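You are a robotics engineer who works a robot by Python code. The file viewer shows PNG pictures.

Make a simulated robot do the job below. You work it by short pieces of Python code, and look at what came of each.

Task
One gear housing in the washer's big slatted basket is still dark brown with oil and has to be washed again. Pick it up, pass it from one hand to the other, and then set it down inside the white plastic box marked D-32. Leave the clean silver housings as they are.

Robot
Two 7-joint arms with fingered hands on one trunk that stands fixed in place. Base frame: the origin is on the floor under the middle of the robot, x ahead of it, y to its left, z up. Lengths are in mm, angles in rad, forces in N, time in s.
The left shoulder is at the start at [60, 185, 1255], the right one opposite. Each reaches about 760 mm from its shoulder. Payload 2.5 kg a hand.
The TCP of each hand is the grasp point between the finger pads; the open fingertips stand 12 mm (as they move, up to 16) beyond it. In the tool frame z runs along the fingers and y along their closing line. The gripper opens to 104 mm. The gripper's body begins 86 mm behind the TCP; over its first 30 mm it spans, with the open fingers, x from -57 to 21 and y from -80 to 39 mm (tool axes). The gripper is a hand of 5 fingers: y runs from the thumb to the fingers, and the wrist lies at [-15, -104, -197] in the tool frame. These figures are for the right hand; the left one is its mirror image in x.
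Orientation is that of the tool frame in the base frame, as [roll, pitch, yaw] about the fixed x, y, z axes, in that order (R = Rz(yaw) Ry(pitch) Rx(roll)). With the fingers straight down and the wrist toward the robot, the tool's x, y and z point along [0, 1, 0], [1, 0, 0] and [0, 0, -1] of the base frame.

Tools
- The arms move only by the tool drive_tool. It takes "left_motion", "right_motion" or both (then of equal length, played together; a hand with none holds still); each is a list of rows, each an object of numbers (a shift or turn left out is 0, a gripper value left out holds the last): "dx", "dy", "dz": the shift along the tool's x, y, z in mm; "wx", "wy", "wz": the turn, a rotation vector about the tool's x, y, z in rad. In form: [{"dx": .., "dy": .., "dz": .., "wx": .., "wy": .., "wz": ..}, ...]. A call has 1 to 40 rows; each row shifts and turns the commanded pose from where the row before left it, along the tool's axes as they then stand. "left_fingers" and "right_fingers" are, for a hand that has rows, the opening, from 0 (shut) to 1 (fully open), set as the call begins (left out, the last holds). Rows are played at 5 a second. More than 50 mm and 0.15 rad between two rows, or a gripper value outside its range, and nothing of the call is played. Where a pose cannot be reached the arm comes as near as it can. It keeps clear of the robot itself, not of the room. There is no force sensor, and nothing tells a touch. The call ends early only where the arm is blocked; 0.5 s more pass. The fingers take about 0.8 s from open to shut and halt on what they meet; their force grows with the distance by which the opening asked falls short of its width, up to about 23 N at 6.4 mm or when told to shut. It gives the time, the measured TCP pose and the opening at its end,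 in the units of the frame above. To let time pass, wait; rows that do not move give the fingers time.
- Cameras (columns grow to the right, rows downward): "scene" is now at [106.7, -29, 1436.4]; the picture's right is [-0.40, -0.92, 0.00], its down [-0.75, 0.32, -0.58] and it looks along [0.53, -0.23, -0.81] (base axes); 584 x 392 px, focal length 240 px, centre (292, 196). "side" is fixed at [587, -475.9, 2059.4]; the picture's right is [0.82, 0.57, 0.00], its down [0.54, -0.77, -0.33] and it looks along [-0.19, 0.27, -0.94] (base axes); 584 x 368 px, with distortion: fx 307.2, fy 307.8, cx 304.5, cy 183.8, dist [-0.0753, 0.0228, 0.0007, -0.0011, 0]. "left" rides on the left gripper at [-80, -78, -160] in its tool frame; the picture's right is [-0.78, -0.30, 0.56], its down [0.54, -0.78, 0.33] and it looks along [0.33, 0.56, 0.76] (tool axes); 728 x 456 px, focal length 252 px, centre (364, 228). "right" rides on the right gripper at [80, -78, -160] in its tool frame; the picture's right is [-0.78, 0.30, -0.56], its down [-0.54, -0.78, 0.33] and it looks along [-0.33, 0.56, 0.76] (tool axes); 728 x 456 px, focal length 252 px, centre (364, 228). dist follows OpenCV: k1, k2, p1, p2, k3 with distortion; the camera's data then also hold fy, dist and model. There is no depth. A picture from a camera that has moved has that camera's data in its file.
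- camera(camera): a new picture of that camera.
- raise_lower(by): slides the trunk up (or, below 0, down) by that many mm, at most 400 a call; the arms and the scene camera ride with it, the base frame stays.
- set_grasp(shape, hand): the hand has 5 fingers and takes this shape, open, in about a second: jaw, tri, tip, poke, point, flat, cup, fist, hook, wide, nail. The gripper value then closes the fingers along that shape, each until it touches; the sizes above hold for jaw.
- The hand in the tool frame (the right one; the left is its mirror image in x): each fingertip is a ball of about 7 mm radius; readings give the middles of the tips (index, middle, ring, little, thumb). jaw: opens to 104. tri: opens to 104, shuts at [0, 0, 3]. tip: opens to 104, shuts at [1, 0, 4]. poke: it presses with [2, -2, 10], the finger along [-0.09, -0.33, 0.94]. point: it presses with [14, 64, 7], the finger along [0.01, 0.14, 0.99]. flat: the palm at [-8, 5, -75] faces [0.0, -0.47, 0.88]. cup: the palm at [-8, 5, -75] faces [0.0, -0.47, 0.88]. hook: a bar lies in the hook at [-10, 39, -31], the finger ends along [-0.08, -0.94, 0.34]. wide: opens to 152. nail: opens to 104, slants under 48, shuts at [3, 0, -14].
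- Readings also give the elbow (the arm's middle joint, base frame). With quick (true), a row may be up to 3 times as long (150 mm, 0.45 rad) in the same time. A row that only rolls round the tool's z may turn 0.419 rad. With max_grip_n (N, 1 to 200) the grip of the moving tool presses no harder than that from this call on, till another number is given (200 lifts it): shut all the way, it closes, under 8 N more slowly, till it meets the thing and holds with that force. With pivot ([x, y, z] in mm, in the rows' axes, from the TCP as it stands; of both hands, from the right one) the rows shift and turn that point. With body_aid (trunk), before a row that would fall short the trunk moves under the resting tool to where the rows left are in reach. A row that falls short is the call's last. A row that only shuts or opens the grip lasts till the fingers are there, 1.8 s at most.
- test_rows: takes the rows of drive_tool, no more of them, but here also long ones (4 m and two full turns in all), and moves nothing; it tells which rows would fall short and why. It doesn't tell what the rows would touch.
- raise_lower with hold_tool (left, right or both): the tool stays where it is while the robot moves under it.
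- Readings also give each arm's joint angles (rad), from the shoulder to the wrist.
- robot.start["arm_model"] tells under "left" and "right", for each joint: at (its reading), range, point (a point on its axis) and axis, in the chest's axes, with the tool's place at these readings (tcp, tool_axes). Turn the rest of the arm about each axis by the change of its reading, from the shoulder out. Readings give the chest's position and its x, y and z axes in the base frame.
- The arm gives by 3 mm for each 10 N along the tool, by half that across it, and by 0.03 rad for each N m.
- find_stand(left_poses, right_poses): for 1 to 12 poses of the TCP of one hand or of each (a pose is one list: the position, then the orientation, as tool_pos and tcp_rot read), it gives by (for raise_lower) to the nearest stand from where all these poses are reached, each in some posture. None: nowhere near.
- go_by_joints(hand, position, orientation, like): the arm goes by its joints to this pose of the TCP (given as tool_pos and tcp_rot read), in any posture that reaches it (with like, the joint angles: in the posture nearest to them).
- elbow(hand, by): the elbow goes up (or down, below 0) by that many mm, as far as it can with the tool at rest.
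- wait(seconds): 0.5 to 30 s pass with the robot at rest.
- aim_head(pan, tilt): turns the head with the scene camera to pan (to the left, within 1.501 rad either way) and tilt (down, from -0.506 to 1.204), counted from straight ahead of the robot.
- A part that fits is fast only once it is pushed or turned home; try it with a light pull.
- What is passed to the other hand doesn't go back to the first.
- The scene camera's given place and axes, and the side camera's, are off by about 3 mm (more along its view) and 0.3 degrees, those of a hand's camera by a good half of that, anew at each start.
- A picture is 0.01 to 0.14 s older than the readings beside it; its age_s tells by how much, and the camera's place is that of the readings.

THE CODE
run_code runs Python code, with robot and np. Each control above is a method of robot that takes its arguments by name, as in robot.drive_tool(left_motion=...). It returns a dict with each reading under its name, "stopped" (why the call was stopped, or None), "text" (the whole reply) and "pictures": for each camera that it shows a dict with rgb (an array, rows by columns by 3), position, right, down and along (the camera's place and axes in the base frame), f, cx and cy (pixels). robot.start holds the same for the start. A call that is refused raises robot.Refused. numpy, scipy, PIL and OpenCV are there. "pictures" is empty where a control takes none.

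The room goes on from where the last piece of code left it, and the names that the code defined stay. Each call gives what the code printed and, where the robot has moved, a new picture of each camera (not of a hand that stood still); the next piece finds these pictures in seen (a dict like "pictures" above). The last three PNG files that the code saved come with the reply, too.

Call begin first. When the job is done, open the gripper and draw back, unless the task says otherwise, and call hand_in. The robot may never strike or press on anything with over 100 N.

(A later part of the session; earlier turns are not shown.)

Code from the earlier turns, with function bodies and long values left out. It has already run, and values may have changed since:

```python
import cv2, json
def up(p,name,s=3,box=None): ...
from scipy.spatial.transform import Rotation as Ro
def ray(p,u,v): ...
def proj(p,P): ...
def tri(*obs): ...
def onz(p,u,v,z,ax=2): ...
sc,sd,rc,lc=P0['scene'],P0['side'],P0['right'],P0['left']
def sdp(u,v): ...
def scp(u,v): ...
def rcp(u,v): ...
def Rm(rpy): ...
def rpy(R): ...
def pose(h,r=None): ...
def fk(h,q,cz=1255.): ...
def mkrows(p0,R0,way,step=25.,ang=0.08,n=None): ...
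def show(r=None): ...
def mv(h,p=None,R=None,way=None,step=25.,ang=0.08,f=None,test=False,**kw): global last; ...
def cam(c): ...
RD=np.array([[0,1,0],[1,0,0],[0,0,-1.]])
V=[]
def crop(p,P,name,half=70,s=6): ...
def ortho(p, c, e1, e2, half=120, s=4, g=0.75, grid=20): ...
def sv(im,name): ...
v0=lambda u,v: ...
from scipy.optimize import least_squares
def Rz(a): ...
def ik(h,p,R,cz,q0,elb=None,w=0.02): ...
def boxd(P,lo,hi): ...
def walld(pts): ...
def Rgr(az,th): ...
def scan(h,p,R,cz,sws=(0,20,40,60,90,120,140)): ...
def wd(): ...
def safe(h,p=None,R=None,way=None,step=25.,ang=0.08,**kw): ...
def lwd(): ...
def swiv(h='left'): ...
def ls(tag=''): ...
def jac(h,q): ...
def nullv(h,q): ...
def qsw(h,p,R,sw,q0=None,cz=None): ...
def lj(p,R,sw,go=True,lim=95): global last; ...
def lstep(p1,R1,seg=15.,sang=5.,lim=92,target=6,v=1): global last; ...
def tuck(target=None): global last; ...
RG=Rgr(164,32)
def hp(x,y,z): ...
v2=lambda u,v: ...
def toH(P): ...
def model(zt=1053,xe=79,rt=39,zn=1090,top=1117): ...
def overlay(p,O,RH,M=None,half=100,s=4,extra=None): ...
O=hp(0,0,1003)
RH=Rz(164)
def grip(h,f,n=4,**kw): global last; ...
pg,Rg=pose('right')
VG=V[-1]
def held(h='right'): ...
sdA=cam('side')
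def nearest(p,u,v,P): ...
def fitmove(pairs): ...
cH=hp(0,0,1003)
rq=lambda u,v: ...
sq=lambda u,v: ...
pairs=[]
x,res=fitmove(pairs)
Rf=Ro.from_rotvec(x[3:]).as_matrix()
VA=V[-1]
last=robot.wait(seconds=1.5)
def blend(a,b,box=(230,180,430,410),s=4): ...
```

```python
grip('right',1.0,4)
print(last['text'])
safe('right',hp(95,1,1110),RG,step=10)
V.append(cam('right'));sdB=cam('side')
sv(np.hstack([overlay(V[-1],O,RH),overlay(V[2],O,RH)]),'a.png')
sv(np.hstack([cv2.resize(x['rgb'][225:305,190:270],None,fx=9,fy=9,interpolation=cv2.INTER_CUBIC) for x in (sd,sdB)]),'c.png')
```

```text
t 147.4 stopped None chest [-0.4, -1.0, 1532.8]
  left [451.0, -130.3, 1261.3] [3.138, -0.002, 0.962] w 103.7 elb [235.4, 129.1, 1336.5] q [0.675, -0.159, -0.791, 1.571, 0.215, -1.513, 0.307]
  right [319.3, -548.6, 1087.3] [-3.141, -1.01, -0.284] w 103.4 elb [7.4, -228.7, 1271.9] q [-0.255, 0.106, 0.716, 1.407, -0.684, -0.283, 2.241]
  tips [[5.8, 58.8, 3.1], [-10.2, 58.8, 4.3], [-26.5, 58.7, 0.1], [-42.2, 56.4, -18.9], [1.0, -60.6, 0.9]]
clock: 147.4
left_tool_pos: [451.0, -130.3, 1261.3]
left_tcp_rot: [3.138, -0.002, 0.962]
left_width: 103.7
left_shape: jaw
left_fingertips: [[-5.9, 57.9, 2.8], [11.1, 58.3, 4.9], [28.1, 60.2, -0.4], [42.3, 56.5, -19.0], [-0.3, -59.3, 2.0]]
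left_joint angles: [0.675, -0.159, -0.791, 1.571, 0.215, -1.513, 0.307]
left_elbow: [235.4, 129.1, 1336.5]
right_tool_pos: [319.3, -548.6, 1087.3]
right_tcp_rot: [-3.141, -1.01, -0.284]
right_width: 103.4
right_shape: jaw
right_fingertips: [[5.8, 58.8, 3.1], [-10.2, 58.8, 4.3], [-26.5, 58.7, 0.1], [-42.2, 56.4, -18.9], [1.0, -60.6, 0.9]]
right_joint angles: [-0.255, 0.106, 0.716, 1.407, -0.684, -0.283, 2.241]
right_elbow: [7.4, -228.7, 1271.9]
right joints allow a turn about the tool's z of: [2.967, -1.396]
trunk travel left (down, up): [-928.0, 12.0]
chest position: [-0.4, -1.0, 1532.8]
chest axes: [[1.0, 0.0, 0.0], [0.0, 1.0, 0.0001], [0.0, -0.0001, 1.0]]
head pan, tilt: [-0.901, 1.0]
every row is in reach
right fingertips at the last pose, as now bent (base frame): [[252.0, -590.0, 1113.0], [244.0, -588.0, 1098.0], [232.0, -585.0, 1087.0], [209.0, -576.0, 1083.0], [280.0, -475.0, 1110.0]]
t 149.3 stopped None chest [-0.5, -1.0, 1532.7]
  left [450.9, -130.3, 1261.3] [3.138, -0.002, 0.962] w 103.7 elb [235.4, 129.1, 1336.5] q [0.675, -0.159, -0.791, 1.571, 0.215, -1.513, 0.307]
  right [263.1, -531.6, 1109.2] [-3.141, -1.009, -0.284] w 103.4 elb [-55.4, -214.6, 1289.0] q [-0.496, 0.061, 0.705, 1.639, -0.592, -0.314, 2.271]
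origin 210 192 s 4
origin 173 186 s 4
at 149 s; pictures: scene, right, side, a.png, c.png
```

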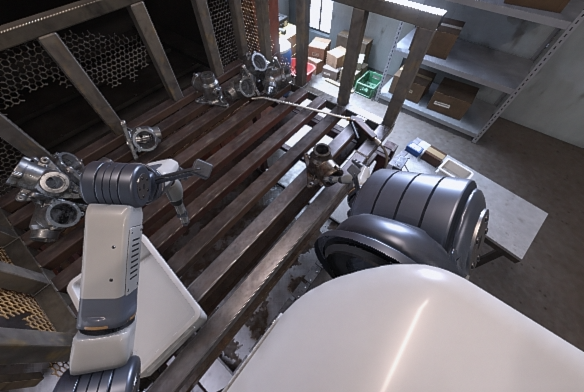

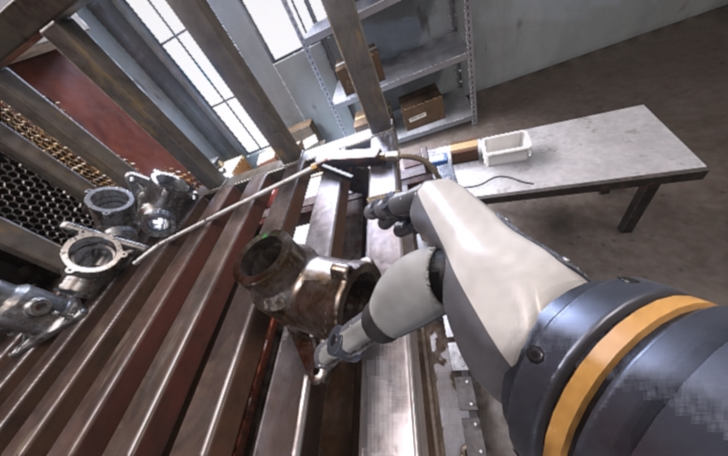

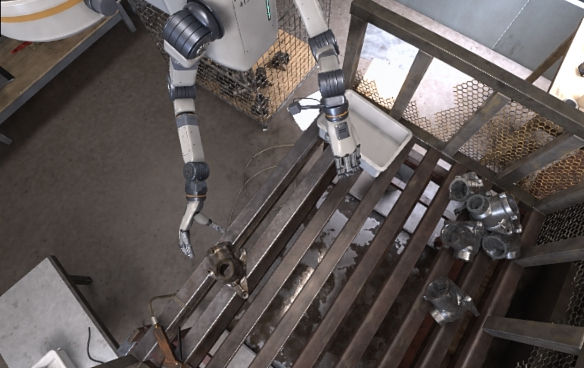

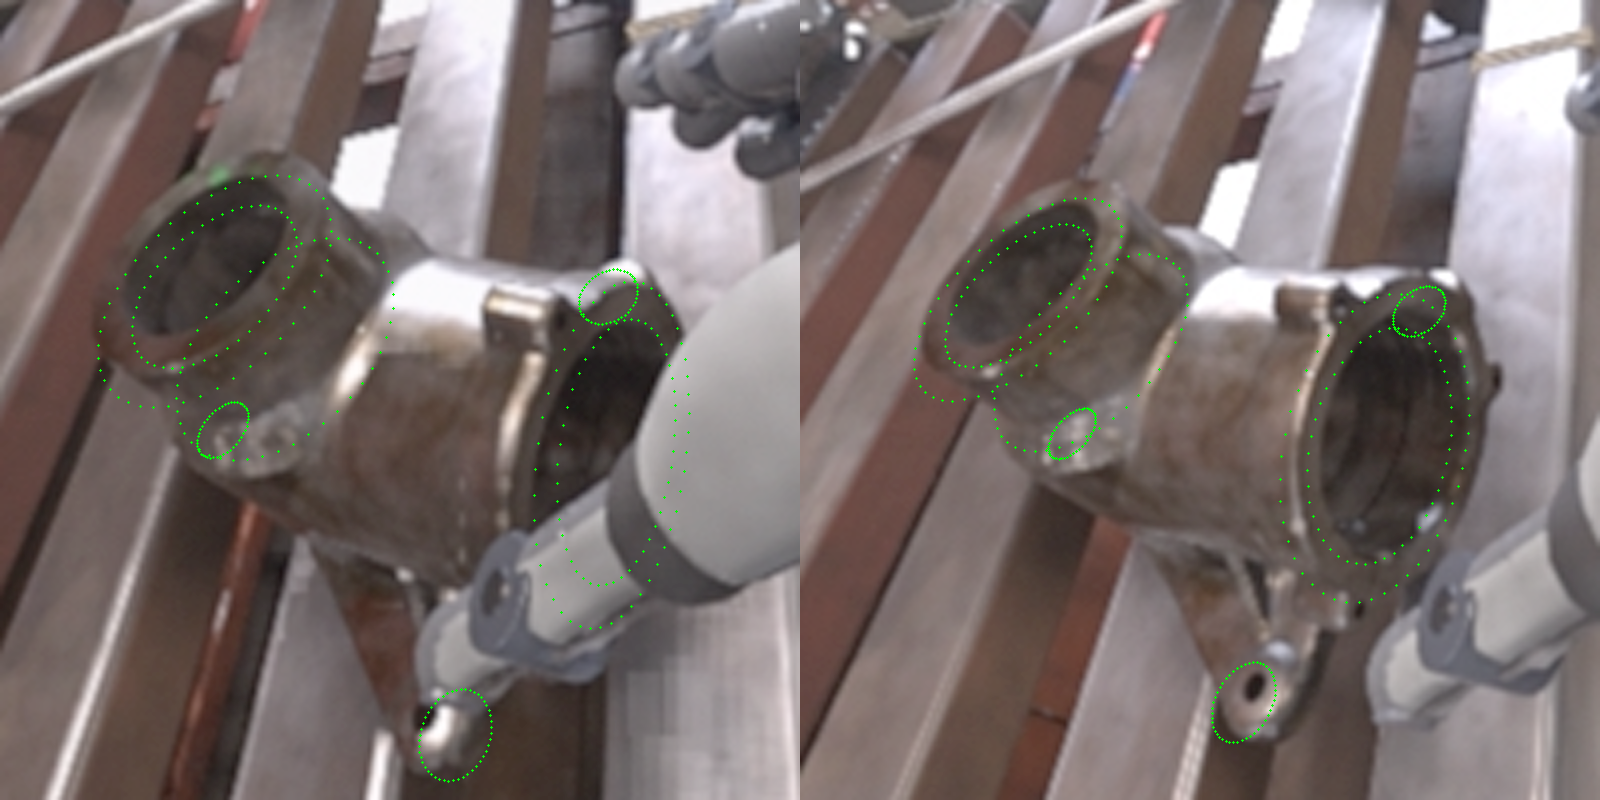

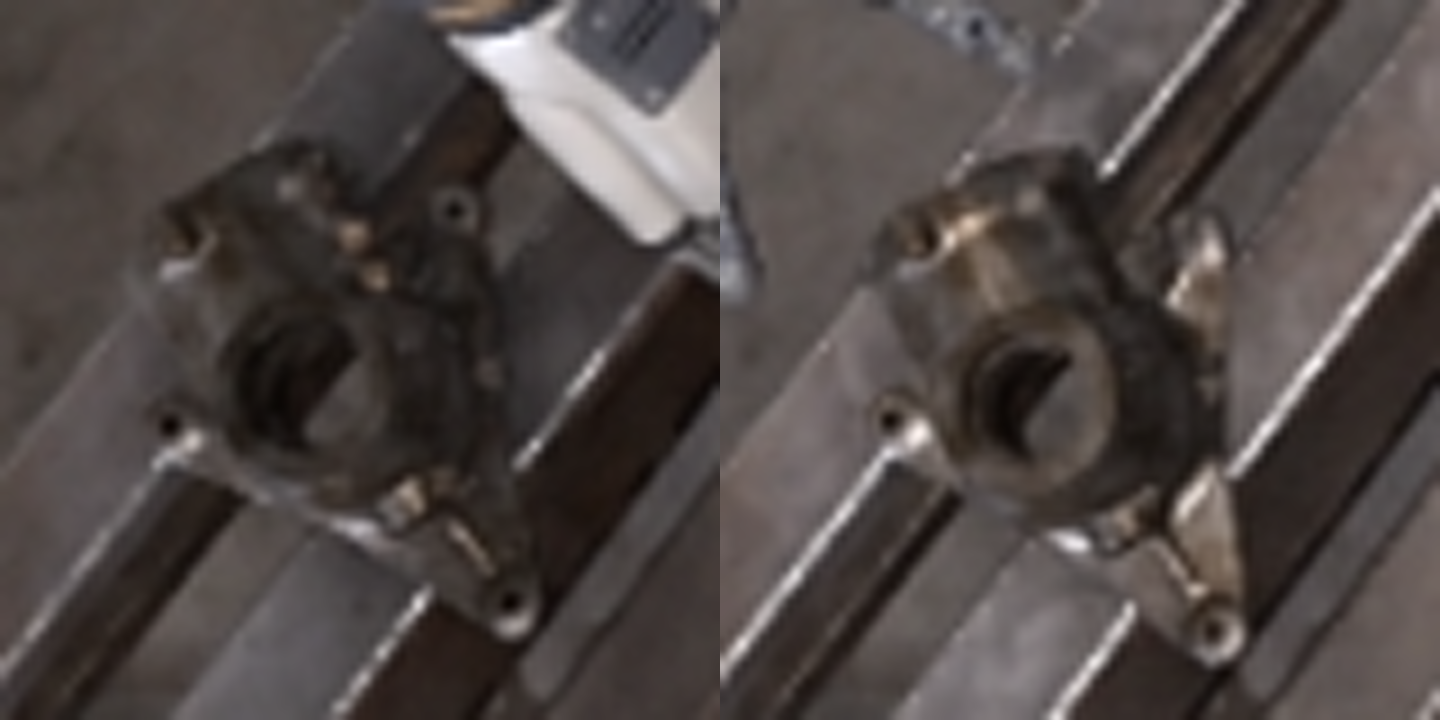

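```python
RN=Rz(-40)@RD
safe('right',way=[(hp(95,0,1200),RG),([400,-590,1240],Rgr(160,70)),([420,-620,1240],RN)],step=25,ang=0.1)
V.append(cam('right'));print(V[-1]['position'])
c=[352,-558]
sv(np.hstack([ortho(V[-1],c+[z],[0,-1,0],[1,0,0],120,3) for z in (1118,1013)]),'a.png')
```

```text
every row is in reach
right fingertips at the last pose, as now bent (base frame): [[469.0, -653.0, 1238.0], [458.0, -666.0, 1237.0], [448.0, -678.0, 1241.0], [436.0, -689.0, 1260.0], [374.0, -580.0, 1240.0]]
t 154.5 stopped None chest [-0.1, 0.4, 1532.5]
  left [451.0, -130.3, 1261.2] [3.138, -0.002, 0.962] w 103.7 elb [235.4, 129.1, 1336.5] q [0.675, -0.161, -0.791, 1.573, 0.215, -1.515, 0.307]
  right [421.4, -619.7, 1241.1] [3.141, 0.002, 0.879] w 103.4 elb [98.8, -436.3, 1439.0] q [0.234, 1.185, -0.002, 1.087, 0.946, -0.981, 0.3]
[ 409.7 -507.7 1400.4]
at 154 s; pictures: scene, right, side, a.png
```

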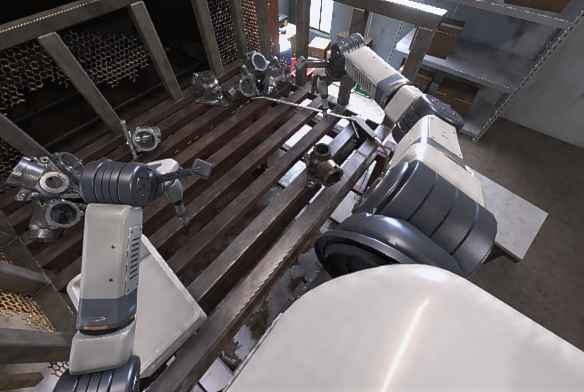

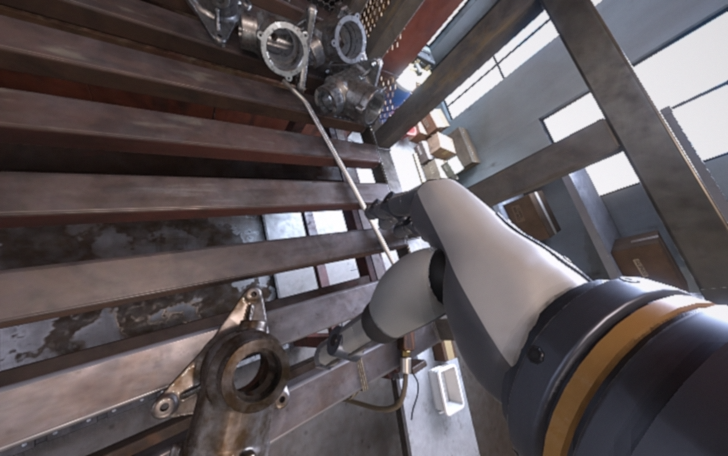

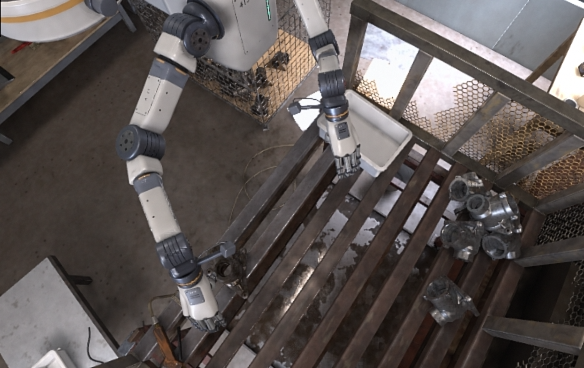

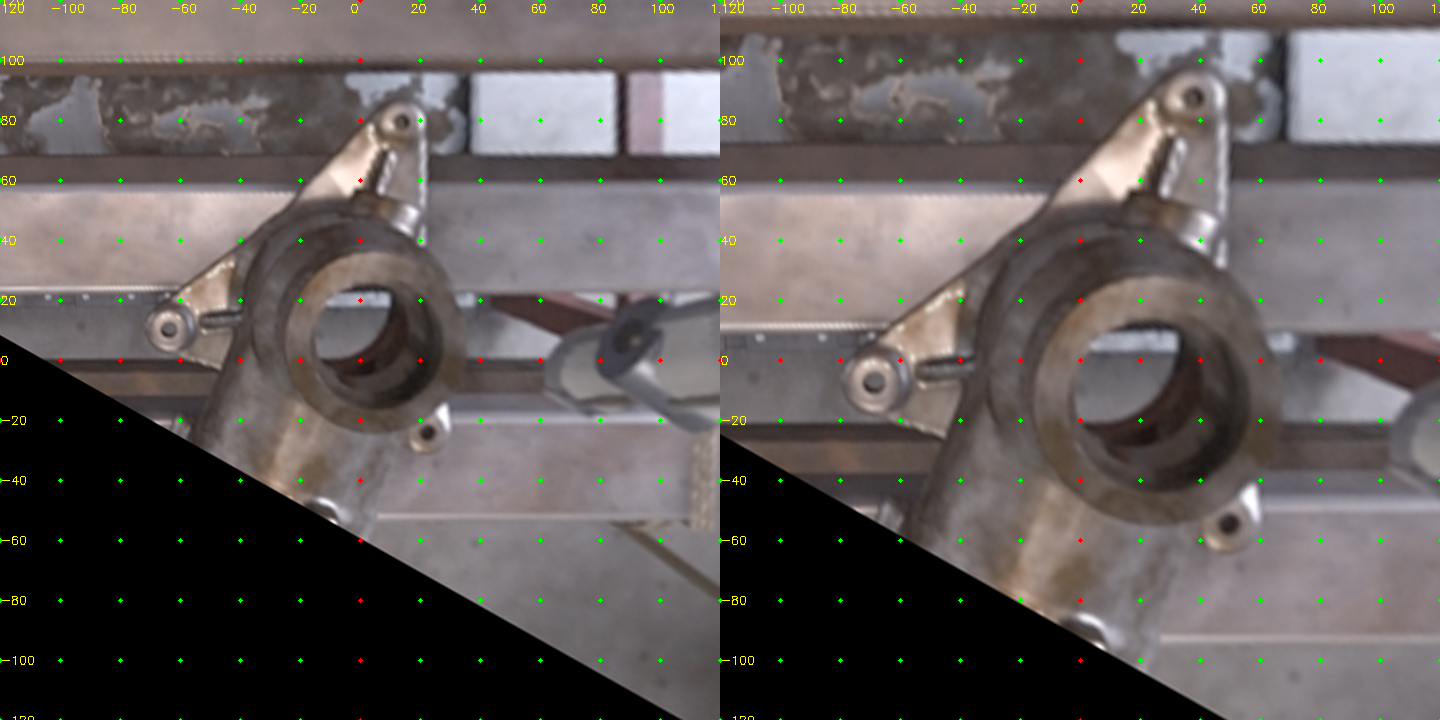

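```python
HC=np.array([358.,-563.2,0]);AZ=158.2;HX=Rz(AZ)[:,0];HY=Rz(AZ)[:,1];O=hp(0,0,1003);RH=Rz(AZ)
RN=Rz(-55)@RD
GN=hp(0,0,1108)+3*RN[:,0]
safe('right',way=[(GN+[0,0,90],RN),(GN+[0,0,35],RN)],step=20,f=0.85)
safe('right',GN,RN,step=8)
V.append(cam('right'))
grip('right',0.0,5)
VG=cam('right')
sv(np.hstack([overlay(V[-1],O,RH),overlay(VG,O,RH)]),'a.png')
```

```text
every row is in reach
right fingertips at the last pose, as now bent (base frame): [[398.0, -606.0, 1140.0], [384.0, -616.0, 1139.0], [371.0, -625.0, 1143.0], [356.0, -633.0, 1162.0], [326.0, -511.0, 1141.0]]
t 156.5 stopped None chest [-0.8, -0.3, 1531.7]
  left [451.0, -130.3, 1261.3] [3.138, -0.002, 0.962] w 103.7 elb [233.5, 129.5, 1334.4] q [0.674, -0.159, -0.791, 1.571, 0.215, -1.511, 0.307]
  right [358.3, -561.0, 1141.7] [3.136, -0.001, 0.612] w 88.7 elb [41.3, -419.6, 1392.7] q [-0.281, 1.021, 0.183, 1.457, 0.518, -0.96, 0.981]
every row is in reach
right fingertips at the last pose, as now bent (base frame): [[395.0, -600.0, 1105.0], [381.0, -610.0, 1105.0], [369.0, -620.0, 1109.0], [354.0, -627.0, 1125.0], [331.0, -519.0, 1106.0]]
t 157.9 stopped None chest [-0.8, -0.3, 1531.7]
  left [451.0, -130.3, 1261.3] [3.138, -0.002, 0.962] w 103.7 elb [233.5, 129.5, 1334.4] q [0.674, -0.159, -0.791, 1.571, 0.215, -1.511, 0.307]
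  right [363.2, -560.4, 1108.3] [-3.138, -0.001, 0.61] w 88.7 elb [53.3, -407.4, 1381.1] q [-0.183, 0.958, 0.093, 1.337, 0.473, -0.89, 0.953]
t 160.5 stopped None chest [-0.7, 0.1, 1531.7]
  left [451.0, -130.0, 1261.3] [3.138, -0.002, 0.962] w 103.7 elb [233.5, 129.5, 1334.4] q [0.674, -0.159, -0.791, 1.571, 0.215, -1.511, 0.307]
  right [361.7, -560.2, 1109.1] [-3.139, 0.001, 0.614] w 47.8 elb [52.8, -405.9, 1378.3] q [-0.185, 0.958, 0.093, 1.339, 0.473, -0.887, 0.953]
  tips [[6.0, 32.1, 3.7], [-11.0, 33.7, 3.6], [-28.0, 26.4, 0.8], [-41.9, 40.9, -11.9], [-0.1, -35.3, 3.3]]
origin 236 210 s 4
origin 239 207 s 4
at 161 s; pictures: scene, right, side, a.png
```

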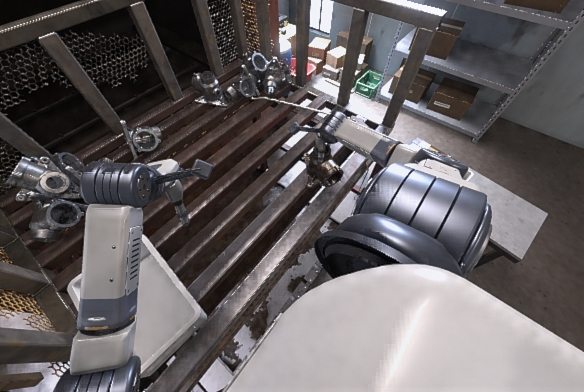

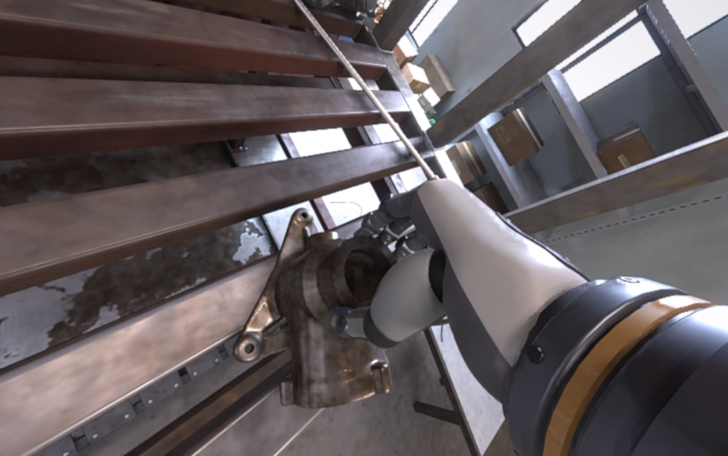

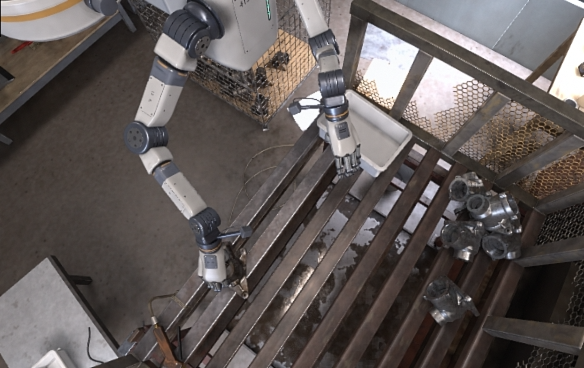

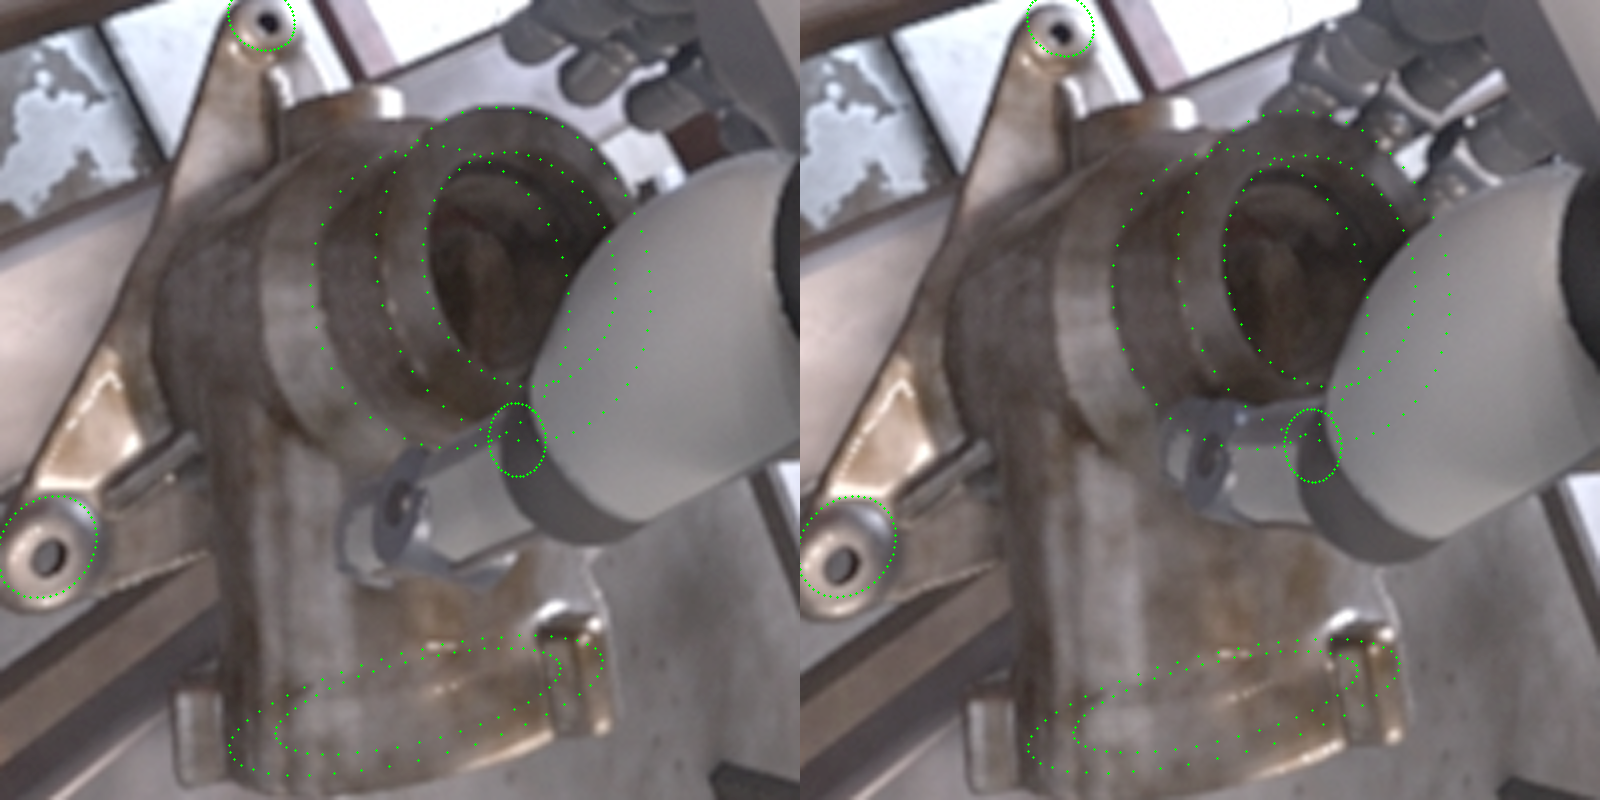

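```python
pn,Rn=pose('right')
last=robot.drive_tool(right_motion=[dict(dz=-1.75)]*4);show();print(last['right_fingertips'])
N1=cam('right')
last=robot.wait(seconds=10);show();print(last['right_fingertips'])
N2=cam('right')
box=(225,190,425,420)
sv(blend(VG,N1,box),'a.png');sv(blend(N1,N2,box),'b.png')
```

```text
t 161.8 stopped None chest [1.7, -0.2, 1532.9]
  left [451.3, -130.7, 1260.2] [3.139, -0.002, 0.962] w 103.7 elb [233.5, 129.5, 1334.4] q [0.675, -0.159, -0.791, 1.571, 0.215, -1.511, 0.307]
  right [361.0, -562.3, 1110.4] [-3.138, 0.001, 0.611] w 47.1 elb [48.4, -408.1, 1381.4] q [-0.199, 0.963, 0.105, 1.353, 0.475, -0.897, 0.958]
[[6.0, 32.1, 3.7], [-11.0, 33.7, 3.6], [-28.3, 24.5, 1.2], [-41.9, 40.9, -11.9], [1.2, -34.9, 3.1]]
t 171.8 stopped None chest [1.7, -0.3, 1533.0]
  left [451.3, -130.8, 1259.9] [3.139, -0.002, 0.962] w 103.7 elb [233.5, 129.5, 1334.4] q [0.674, -0.159, -0.791, 1.571, 0.215, -1.511, 0.307]
  right [362.8, -563.2, 1111.8] [-3.14, -0.001, 0.611] w 46.2 elb [50.7, -408.2, 1380.9] q [-0.197, 0.963, 0.105, 1.354, 0.473, -0.895, 0.958]
[[6.0, 31.2, 3.2], [-9.8, 32.0, 3.9], [-26.9, 25.4, 0.3], [-41.9, 40.9, -11.9], [-0.2, -34.7, 3.1]]
at 172 s; pictures: scene, side, a.png, b.png
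```

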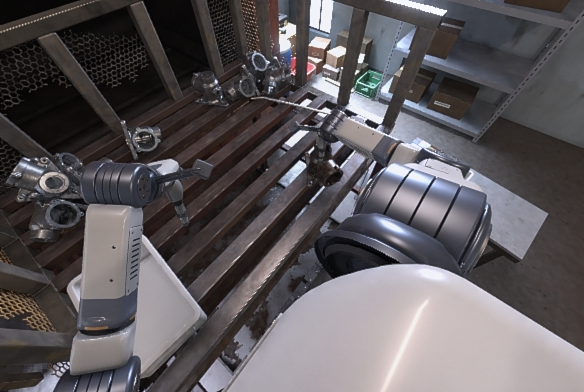

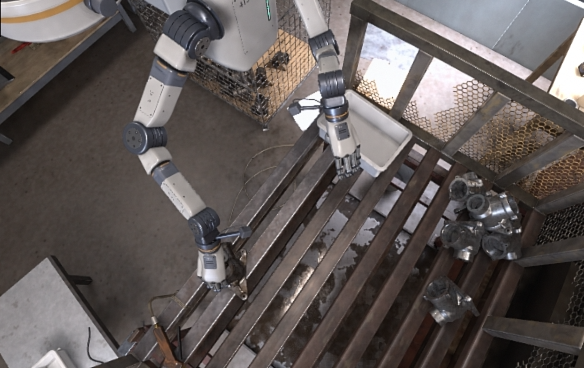

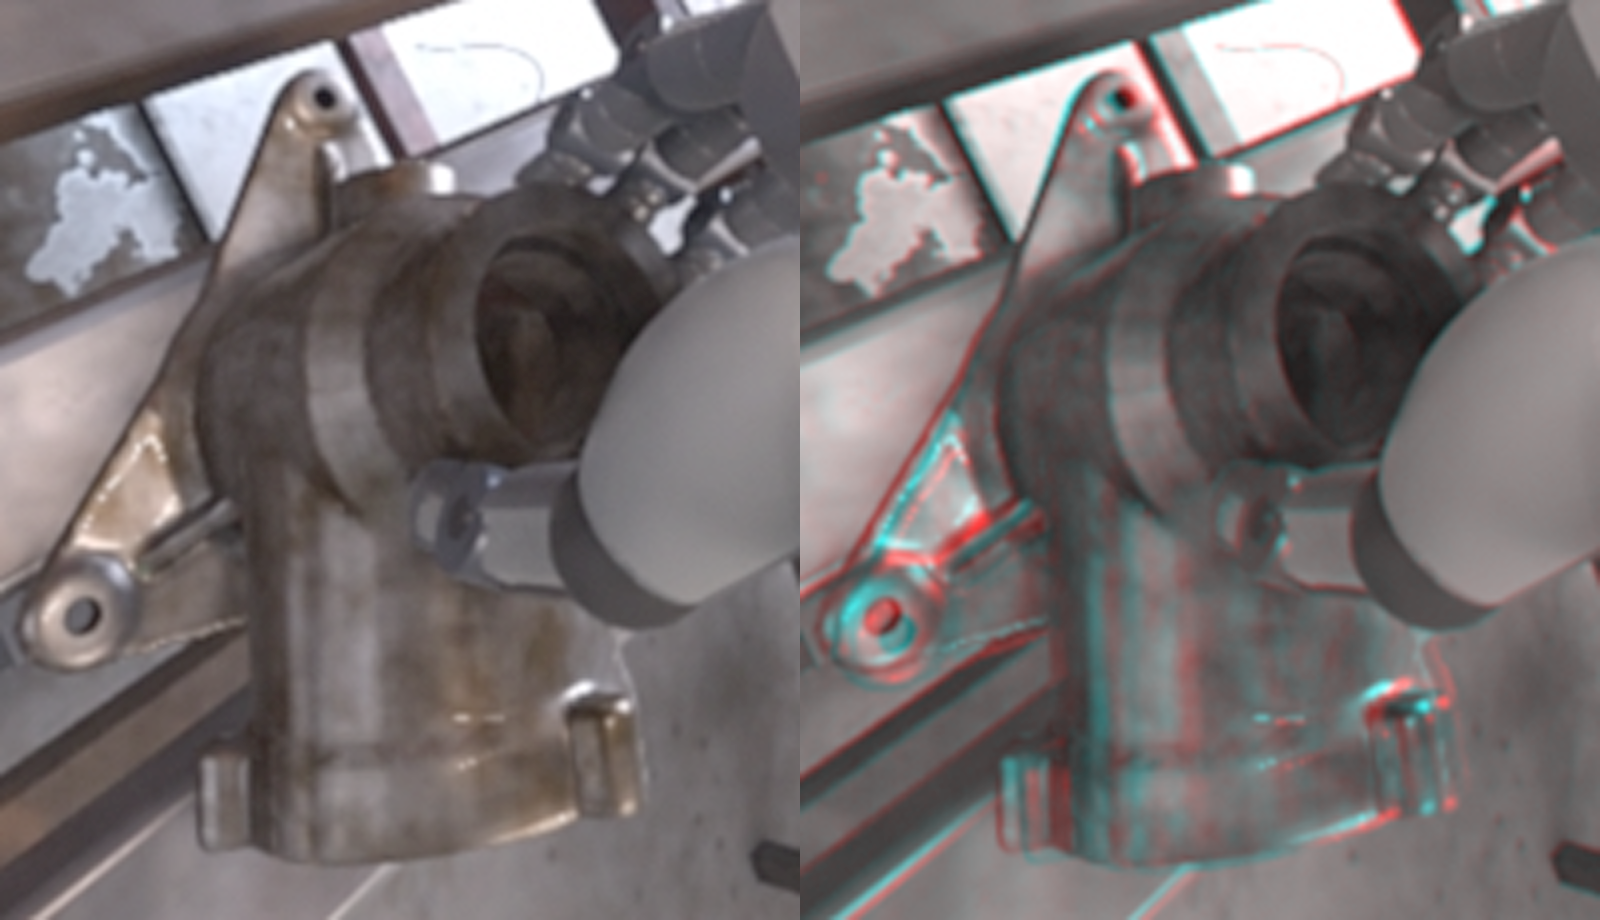

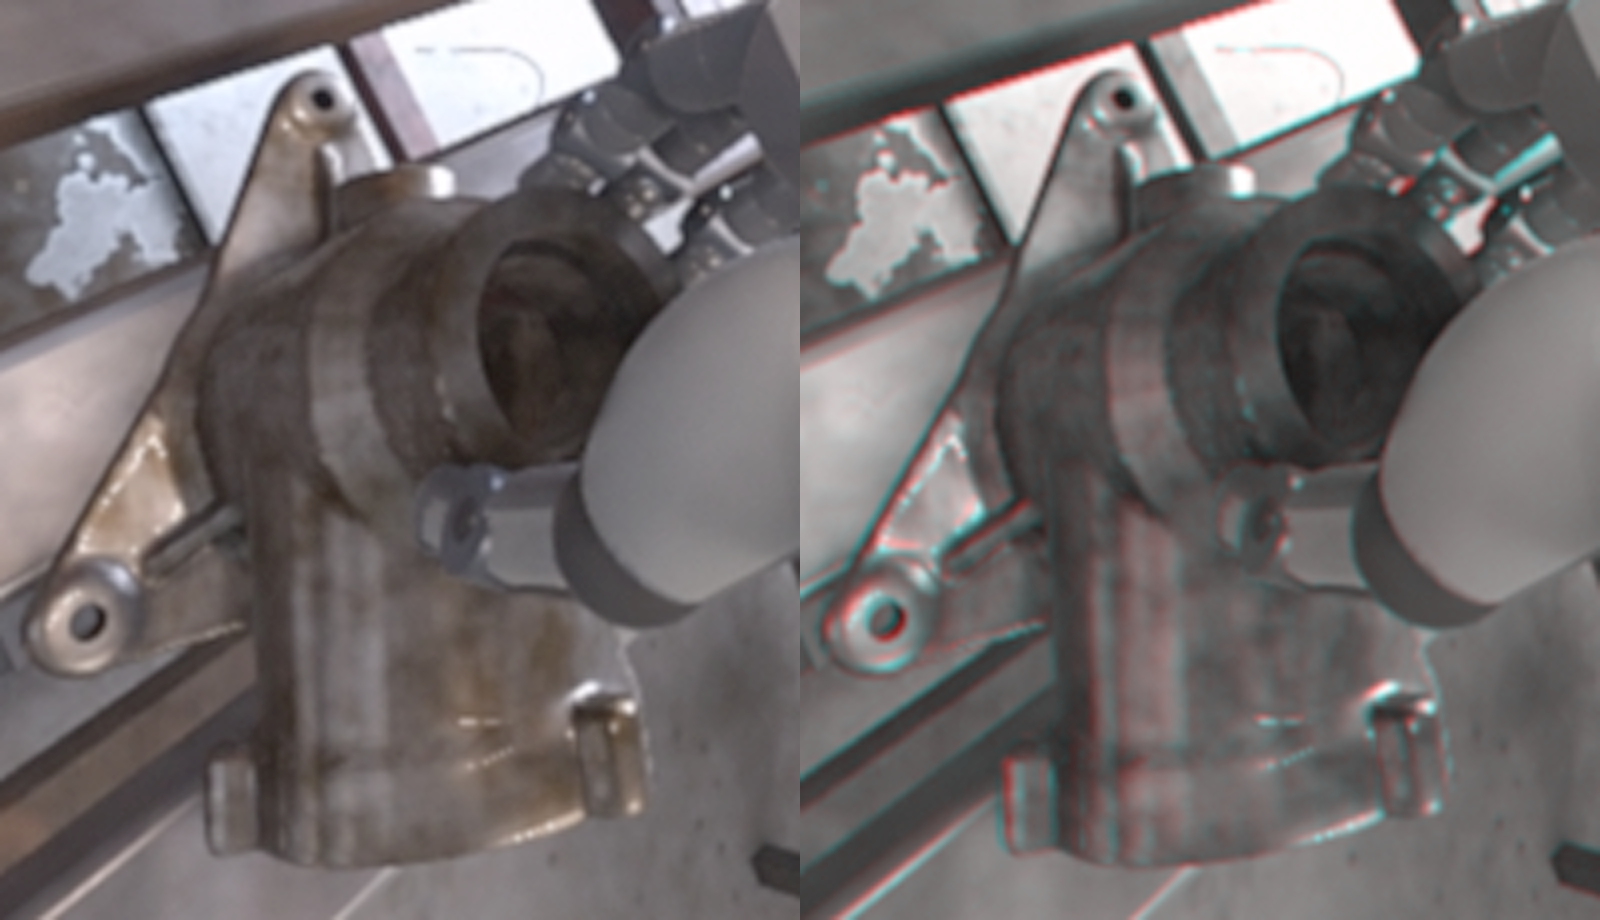

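```python
last=robot.drive_tool(right_motion=[dict(dz=-2)]*4);show();print(last['right_fingertips'])
N3=cam('right')
last=robot.wait(seconds=5);show();print(last['right_fingertips'])
N4=cam('right')
sv(blend(N2,N3,box),'a.png');sv(blend(N3,N4,box),'b.png')
```

```text
t 173.0 stopped None chest [1.7, 0.1, 1532.4]
  left [451.3, -130.6, 1260.1] [3.139, -0.002, 0.962] w 103.7 elb [236.1, 129.4, 1335.4] q [0.675, -0.159, -0.791, 1.571, 0.215, -1.513, 0.307]
  right [361.5, -561.6, 1124.4] [3.141, 0.0, 0.612] w 45.1 elb [47.3, -414.8, 1386.6] q [-0.229, 1.002, 0.119, 1.395, 0.501, -0.92, 0.981]
[[5.4, 29.9, 4.3], [-9.8, 32.0, 3.9], [-28.2, 27.1, -0.1], [-41.9, 40.9, -11.9], [1.8, -35.0, 2.9]]
t 178.1 stopped None chest [-1.2, 0.1, 1531.9]
  left [449.6, -129.9, 1259.6] [3.138, -0.002, 0.962] w 103.7 elb [236.1, 129.4, 1335.4] q [0.675, -0.159, -0.791, 1.571, 0.215, -1.513, 0.307]
  right [360.4, -565.2, 1128.0] [3.138, 0.006, 0.611] w 0.0 elb [49.2, -412.0, 1386.3] q [-0.229, 1.007, 0.12, 1.396, 0.503, -0.925, 0.977]
[[7.1, 2.7, 3.5], [-11.3, 1.9, 3.3], [-27.2, 3.1, 0.9], [-41.7, 29.0, -11.3], [-0.4, -0.2, 1.4]]
at 178 s; pictures: scene, right, side, a.png, b.png
```

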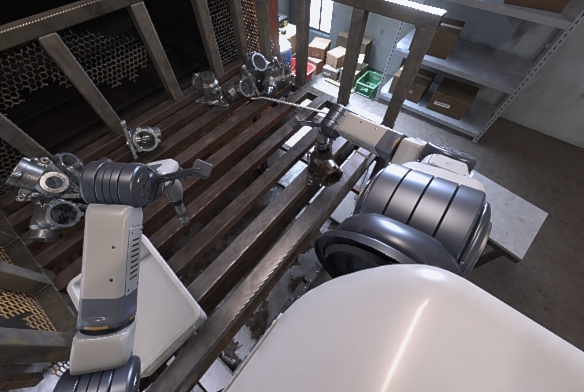

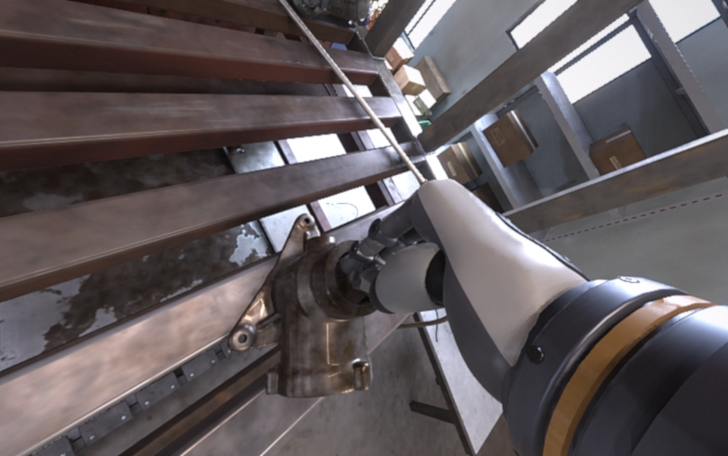

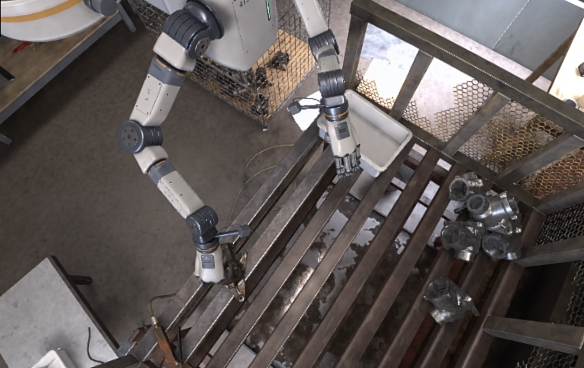

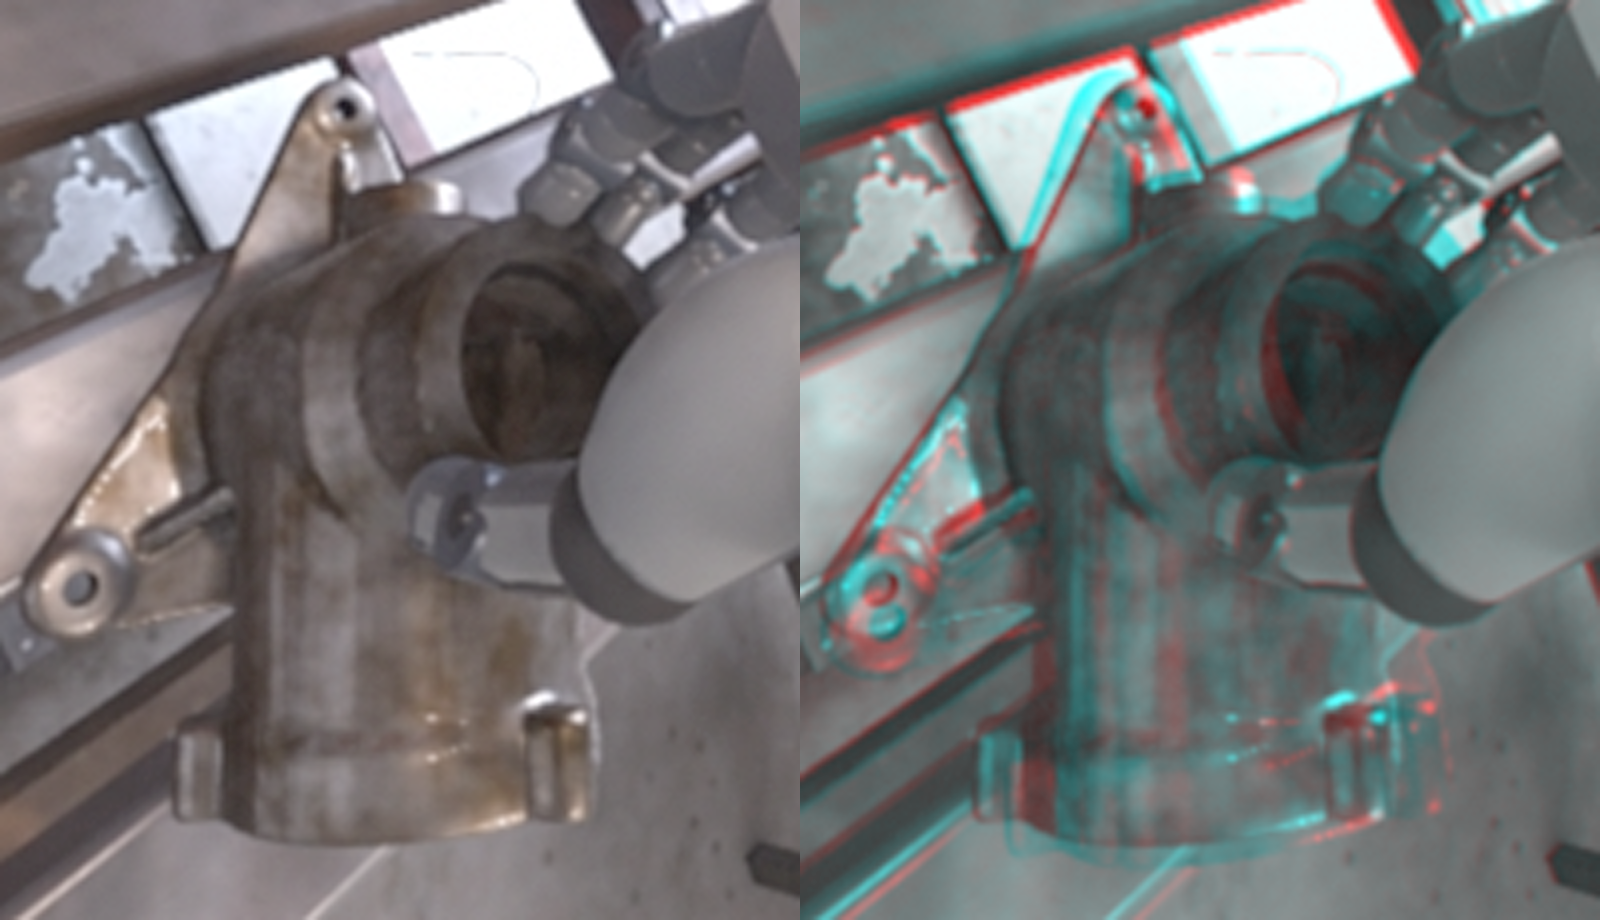

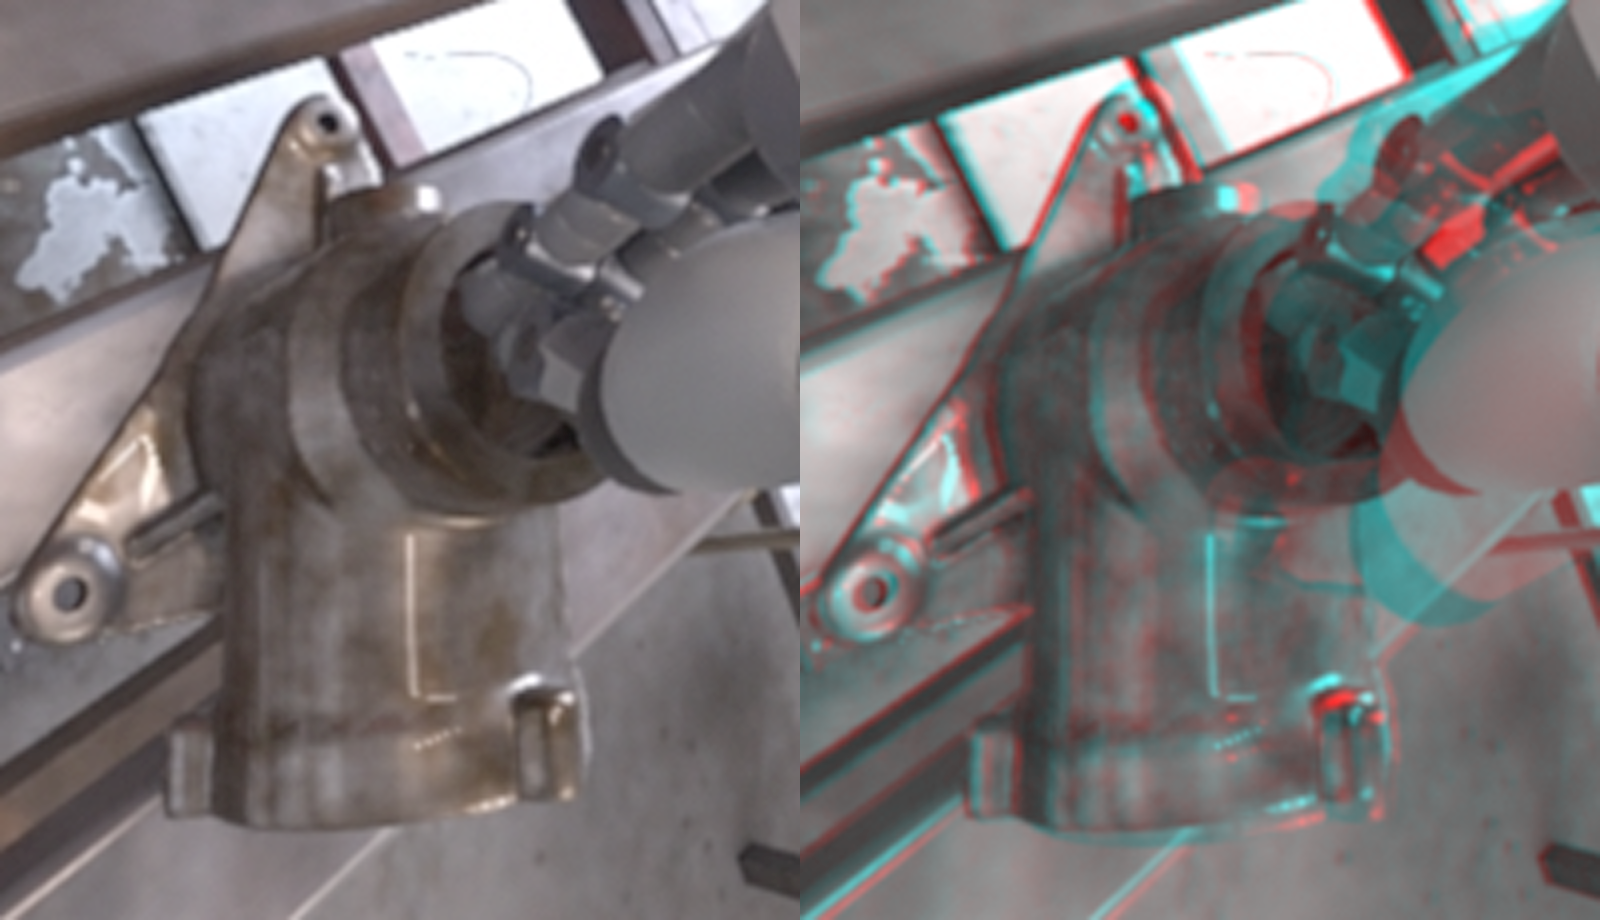

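```python
last=robot.drive_tool(right_motion=[dict(dz=-10)]*6);show()
last=robot.aim_head(pan=-0.75,tilt=0.85)
s0=cam('scene');print(s0['position'],s0['along'],s0['right'],s0['down'])
# tool x toward the head camera
xt=-s0['along'];yt=s0['right']*0.9-s0['down']*0.43;yt-=xt*(xt@yt);yt/=np.linalg.norm(yt);RS=np.stack([xt,yt,np.cross(xt,yt)],1)
PS=s0['position']+s0['along']*380+RS[:,2]*50+RS[:,1]*10
print(PS,RS.round(2))
mv('right',way=[([360,-540,1300],pose('right')[1]),(PS,RS)],test=True)
print('cam',PS+RS@[80,-78,-160],'wrist',PS+RS@[-15,-104,-197])
```

```text
t 179.8 stopped None chest [-0.5, 0.2, 1532.0]
  left [450.0, -129.8, 1259.4] [3.138, -0.002, 0.962] w 103.7 elb [236.1, 129.4, 1335.4] q [0.675, -0.159, -0.791, 1.571, 0.215, -1.513, 0.307]
  right [359.7, -561.2, 1183.8] [-3.139, 0.002, 0.611] w 0.0 elb [35.9, -429.6, 1415.8] q [-0.356, 1.098, 0.297, 1.552, 0.609, -1.058, 0.97]
[  97.1  -53.3 1721.5] [ 0.4822 -0.4505 -0.7513] [-0.6827 -0.7307  0.    ] [-0.549   0.513  -0.6599]
[ 316.02465327 -240.68487071 1468.62260835] [[-0.48 -0.38  0.79]
 [ 0.45 -0.88 -0.15]
 [ 0.75  0.28  0.6 ]]
right hand would fall short: row 16, 17, 18, 19, 20, 21, 22, 23, 24, 25 (row 16: joint 4 at its end (1 is at the shoulder); short by 5.0 mm and 0.017 rad; another posture of the arm reaches the last pose; with body_aid the robot looks for a place from which the rows are in reach)
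right fingertips at the last pose, as now bent (base frame): [[317.0, -242.0, 1478.0], [326.0, -248.0, 1463.0], [331.0, -256.0, 1450.0], [323.0, -272.0, 1434.0], [320.0, -241.0, 1469.0]]
cam [ 180.69382274 -112.32079375 1411.26730327] wrist [ 207.14862791 -126.75780406 1310.4661534 ]
at 181 s; pictures: scene, right, side
```

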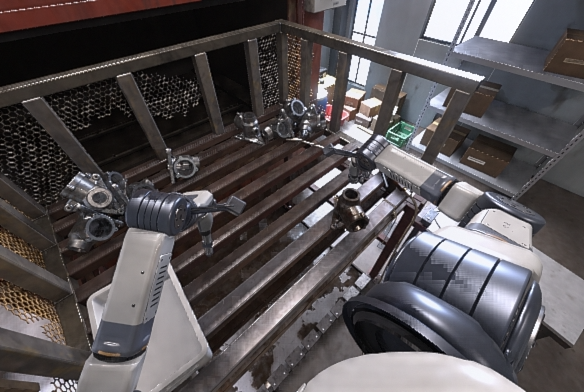

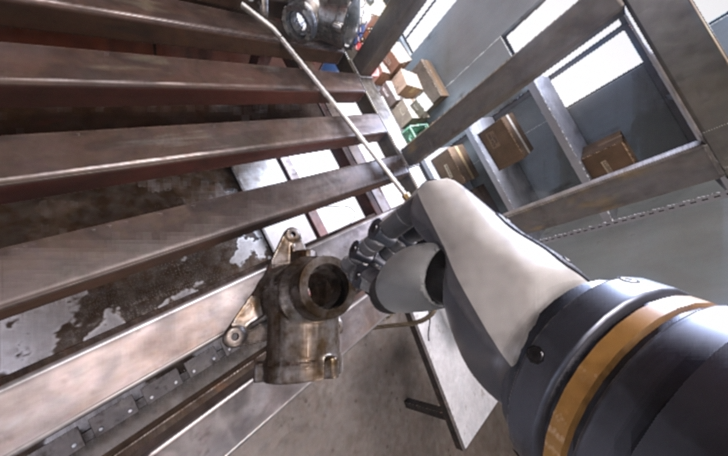

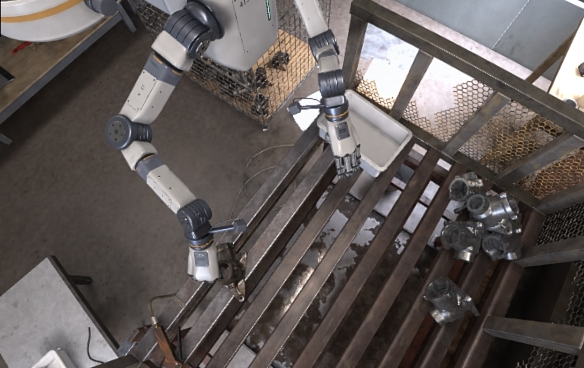

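```python
dv=np.array([-0.192,0.2,-0.96]);dv/=np.linalg.norm(dv)
xt=-dv;z_=np.array([1.,0,0]);z_-=xt*(xt@z_);z_/=np.linalg.norm(z_);RS=np.stack([xt,np.cross(z_,xt),z_],1)
PS=sd['position']+dv*300+z_*40
print(PS,PS+RS@[80,-78,-160])
safe('right',way=[([400,-540,1350],pose('right')[1]),([520,-480,1550],Rgr(170,25)),(PS,RS)],step=35,ang=0.12)
def handview(half=80,s=3):
    p,R=pose('right');im=ortho(cam('side'),p+R@[3,0,-45],R[:,1],R[:,2],half,s,g=0.8)
    for t in last['right_fingertips']:
        cv2.circle(im,(int((t[1]+half)*s),int((half-(t[2]+45))*s)),3,(255,0,255),-1)
    return im
ims=[]
for f in (0,0.15,0.35,0.55,0.75,1.0):
    last=robot.drive_tool(right_motion=[dict(dx=0)]*3,right_fingers=f);print(f,last['right_width'],last['right_fingertips']);ims.append(handview())
sv(np.vstack([np.hstack(ims[:3]),np.hstack(ims[3:])]),'a.png')
```

```text
[ 568.61035347 -414.28629382 1763.65421032] [ 426.96359836 -360.20841537 1886.51909476]
every row is in reach
right fingertips at the last pose, as now bent (base frame): [[576.0, -421.0, 1770.0], [571.0, -415.0, 1753.0], [565.0, -414.0, 1738.0], [549.0, -423.0, 1722.0], [571.0, -415.0, 1763.0]]
t 186.2 stopped None chest [-0.6, -0.3, 1531.6]
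  left [450.0, -130.2, 1259.4] [3.138, -0.002, 0.962] w 103.7 elb [236.1, 129.4, 1335.4] q [0.675, -0.161, -0.791, 1.571, 0.215, -1.513, 0.307]
  right [569.9, -415.9, 1765.0] [-2.313, -1.288, -0.811] w 0.0 elb [141.0, -376.1, 1704.9] q [-0.36, 2.307, 0.756, 1.351, 1.182, -1.114, 2.616]
0 0.0 [[7.1, 3.5, 4.0], [-11.3, 1.9, 3.3], [-26.6, 4.3, 0.7], [-42.2, 16.4, -12.9], [-0.4, -0.2, 1.4]]
0.15 15.2 [[6.1, 14.9, 4.4], [-11.3, 14.5, 4.1], [-27.3, 15.1, -0.6], [-42.7, 16.8, -12.1], [0.8, -15.9, 2.9]]
0.35 35.0 [[6.6, 25.1, 4.2], [-11.2, 26.0, 4.4], [-28.1, 25.9, -0.6], [-42.9, 28.1, -12.7], [0.5, -25.7, 2.9]]
0.55 56.5 [[5.9, 36.1, 3.6], [-11.0, 35.5, 3.9], [-27.7, 36.6, 0.8], [-42.3, 37.5, -12.9], [-0.2, -36.8, 2.9]]
0.75 78.5 [[6.2, 45.6, 4.2], [-10.9, 46.0, 3.8], [-27.6, 45.8, 0.1], [-42.3, 48.3, -14.1], [-0.1, -47.1, 2.7]]
1.0 98.2 [[6.6, 58.0, 2.6], [-11.1, 59.1, 4.6], [-27.3, 59.0, -0.1], [-43.7, 56.9, -19.1], [0.5, -59.2, 2.2]]
at 197 s; pictures: scene, right, side, a.png
```

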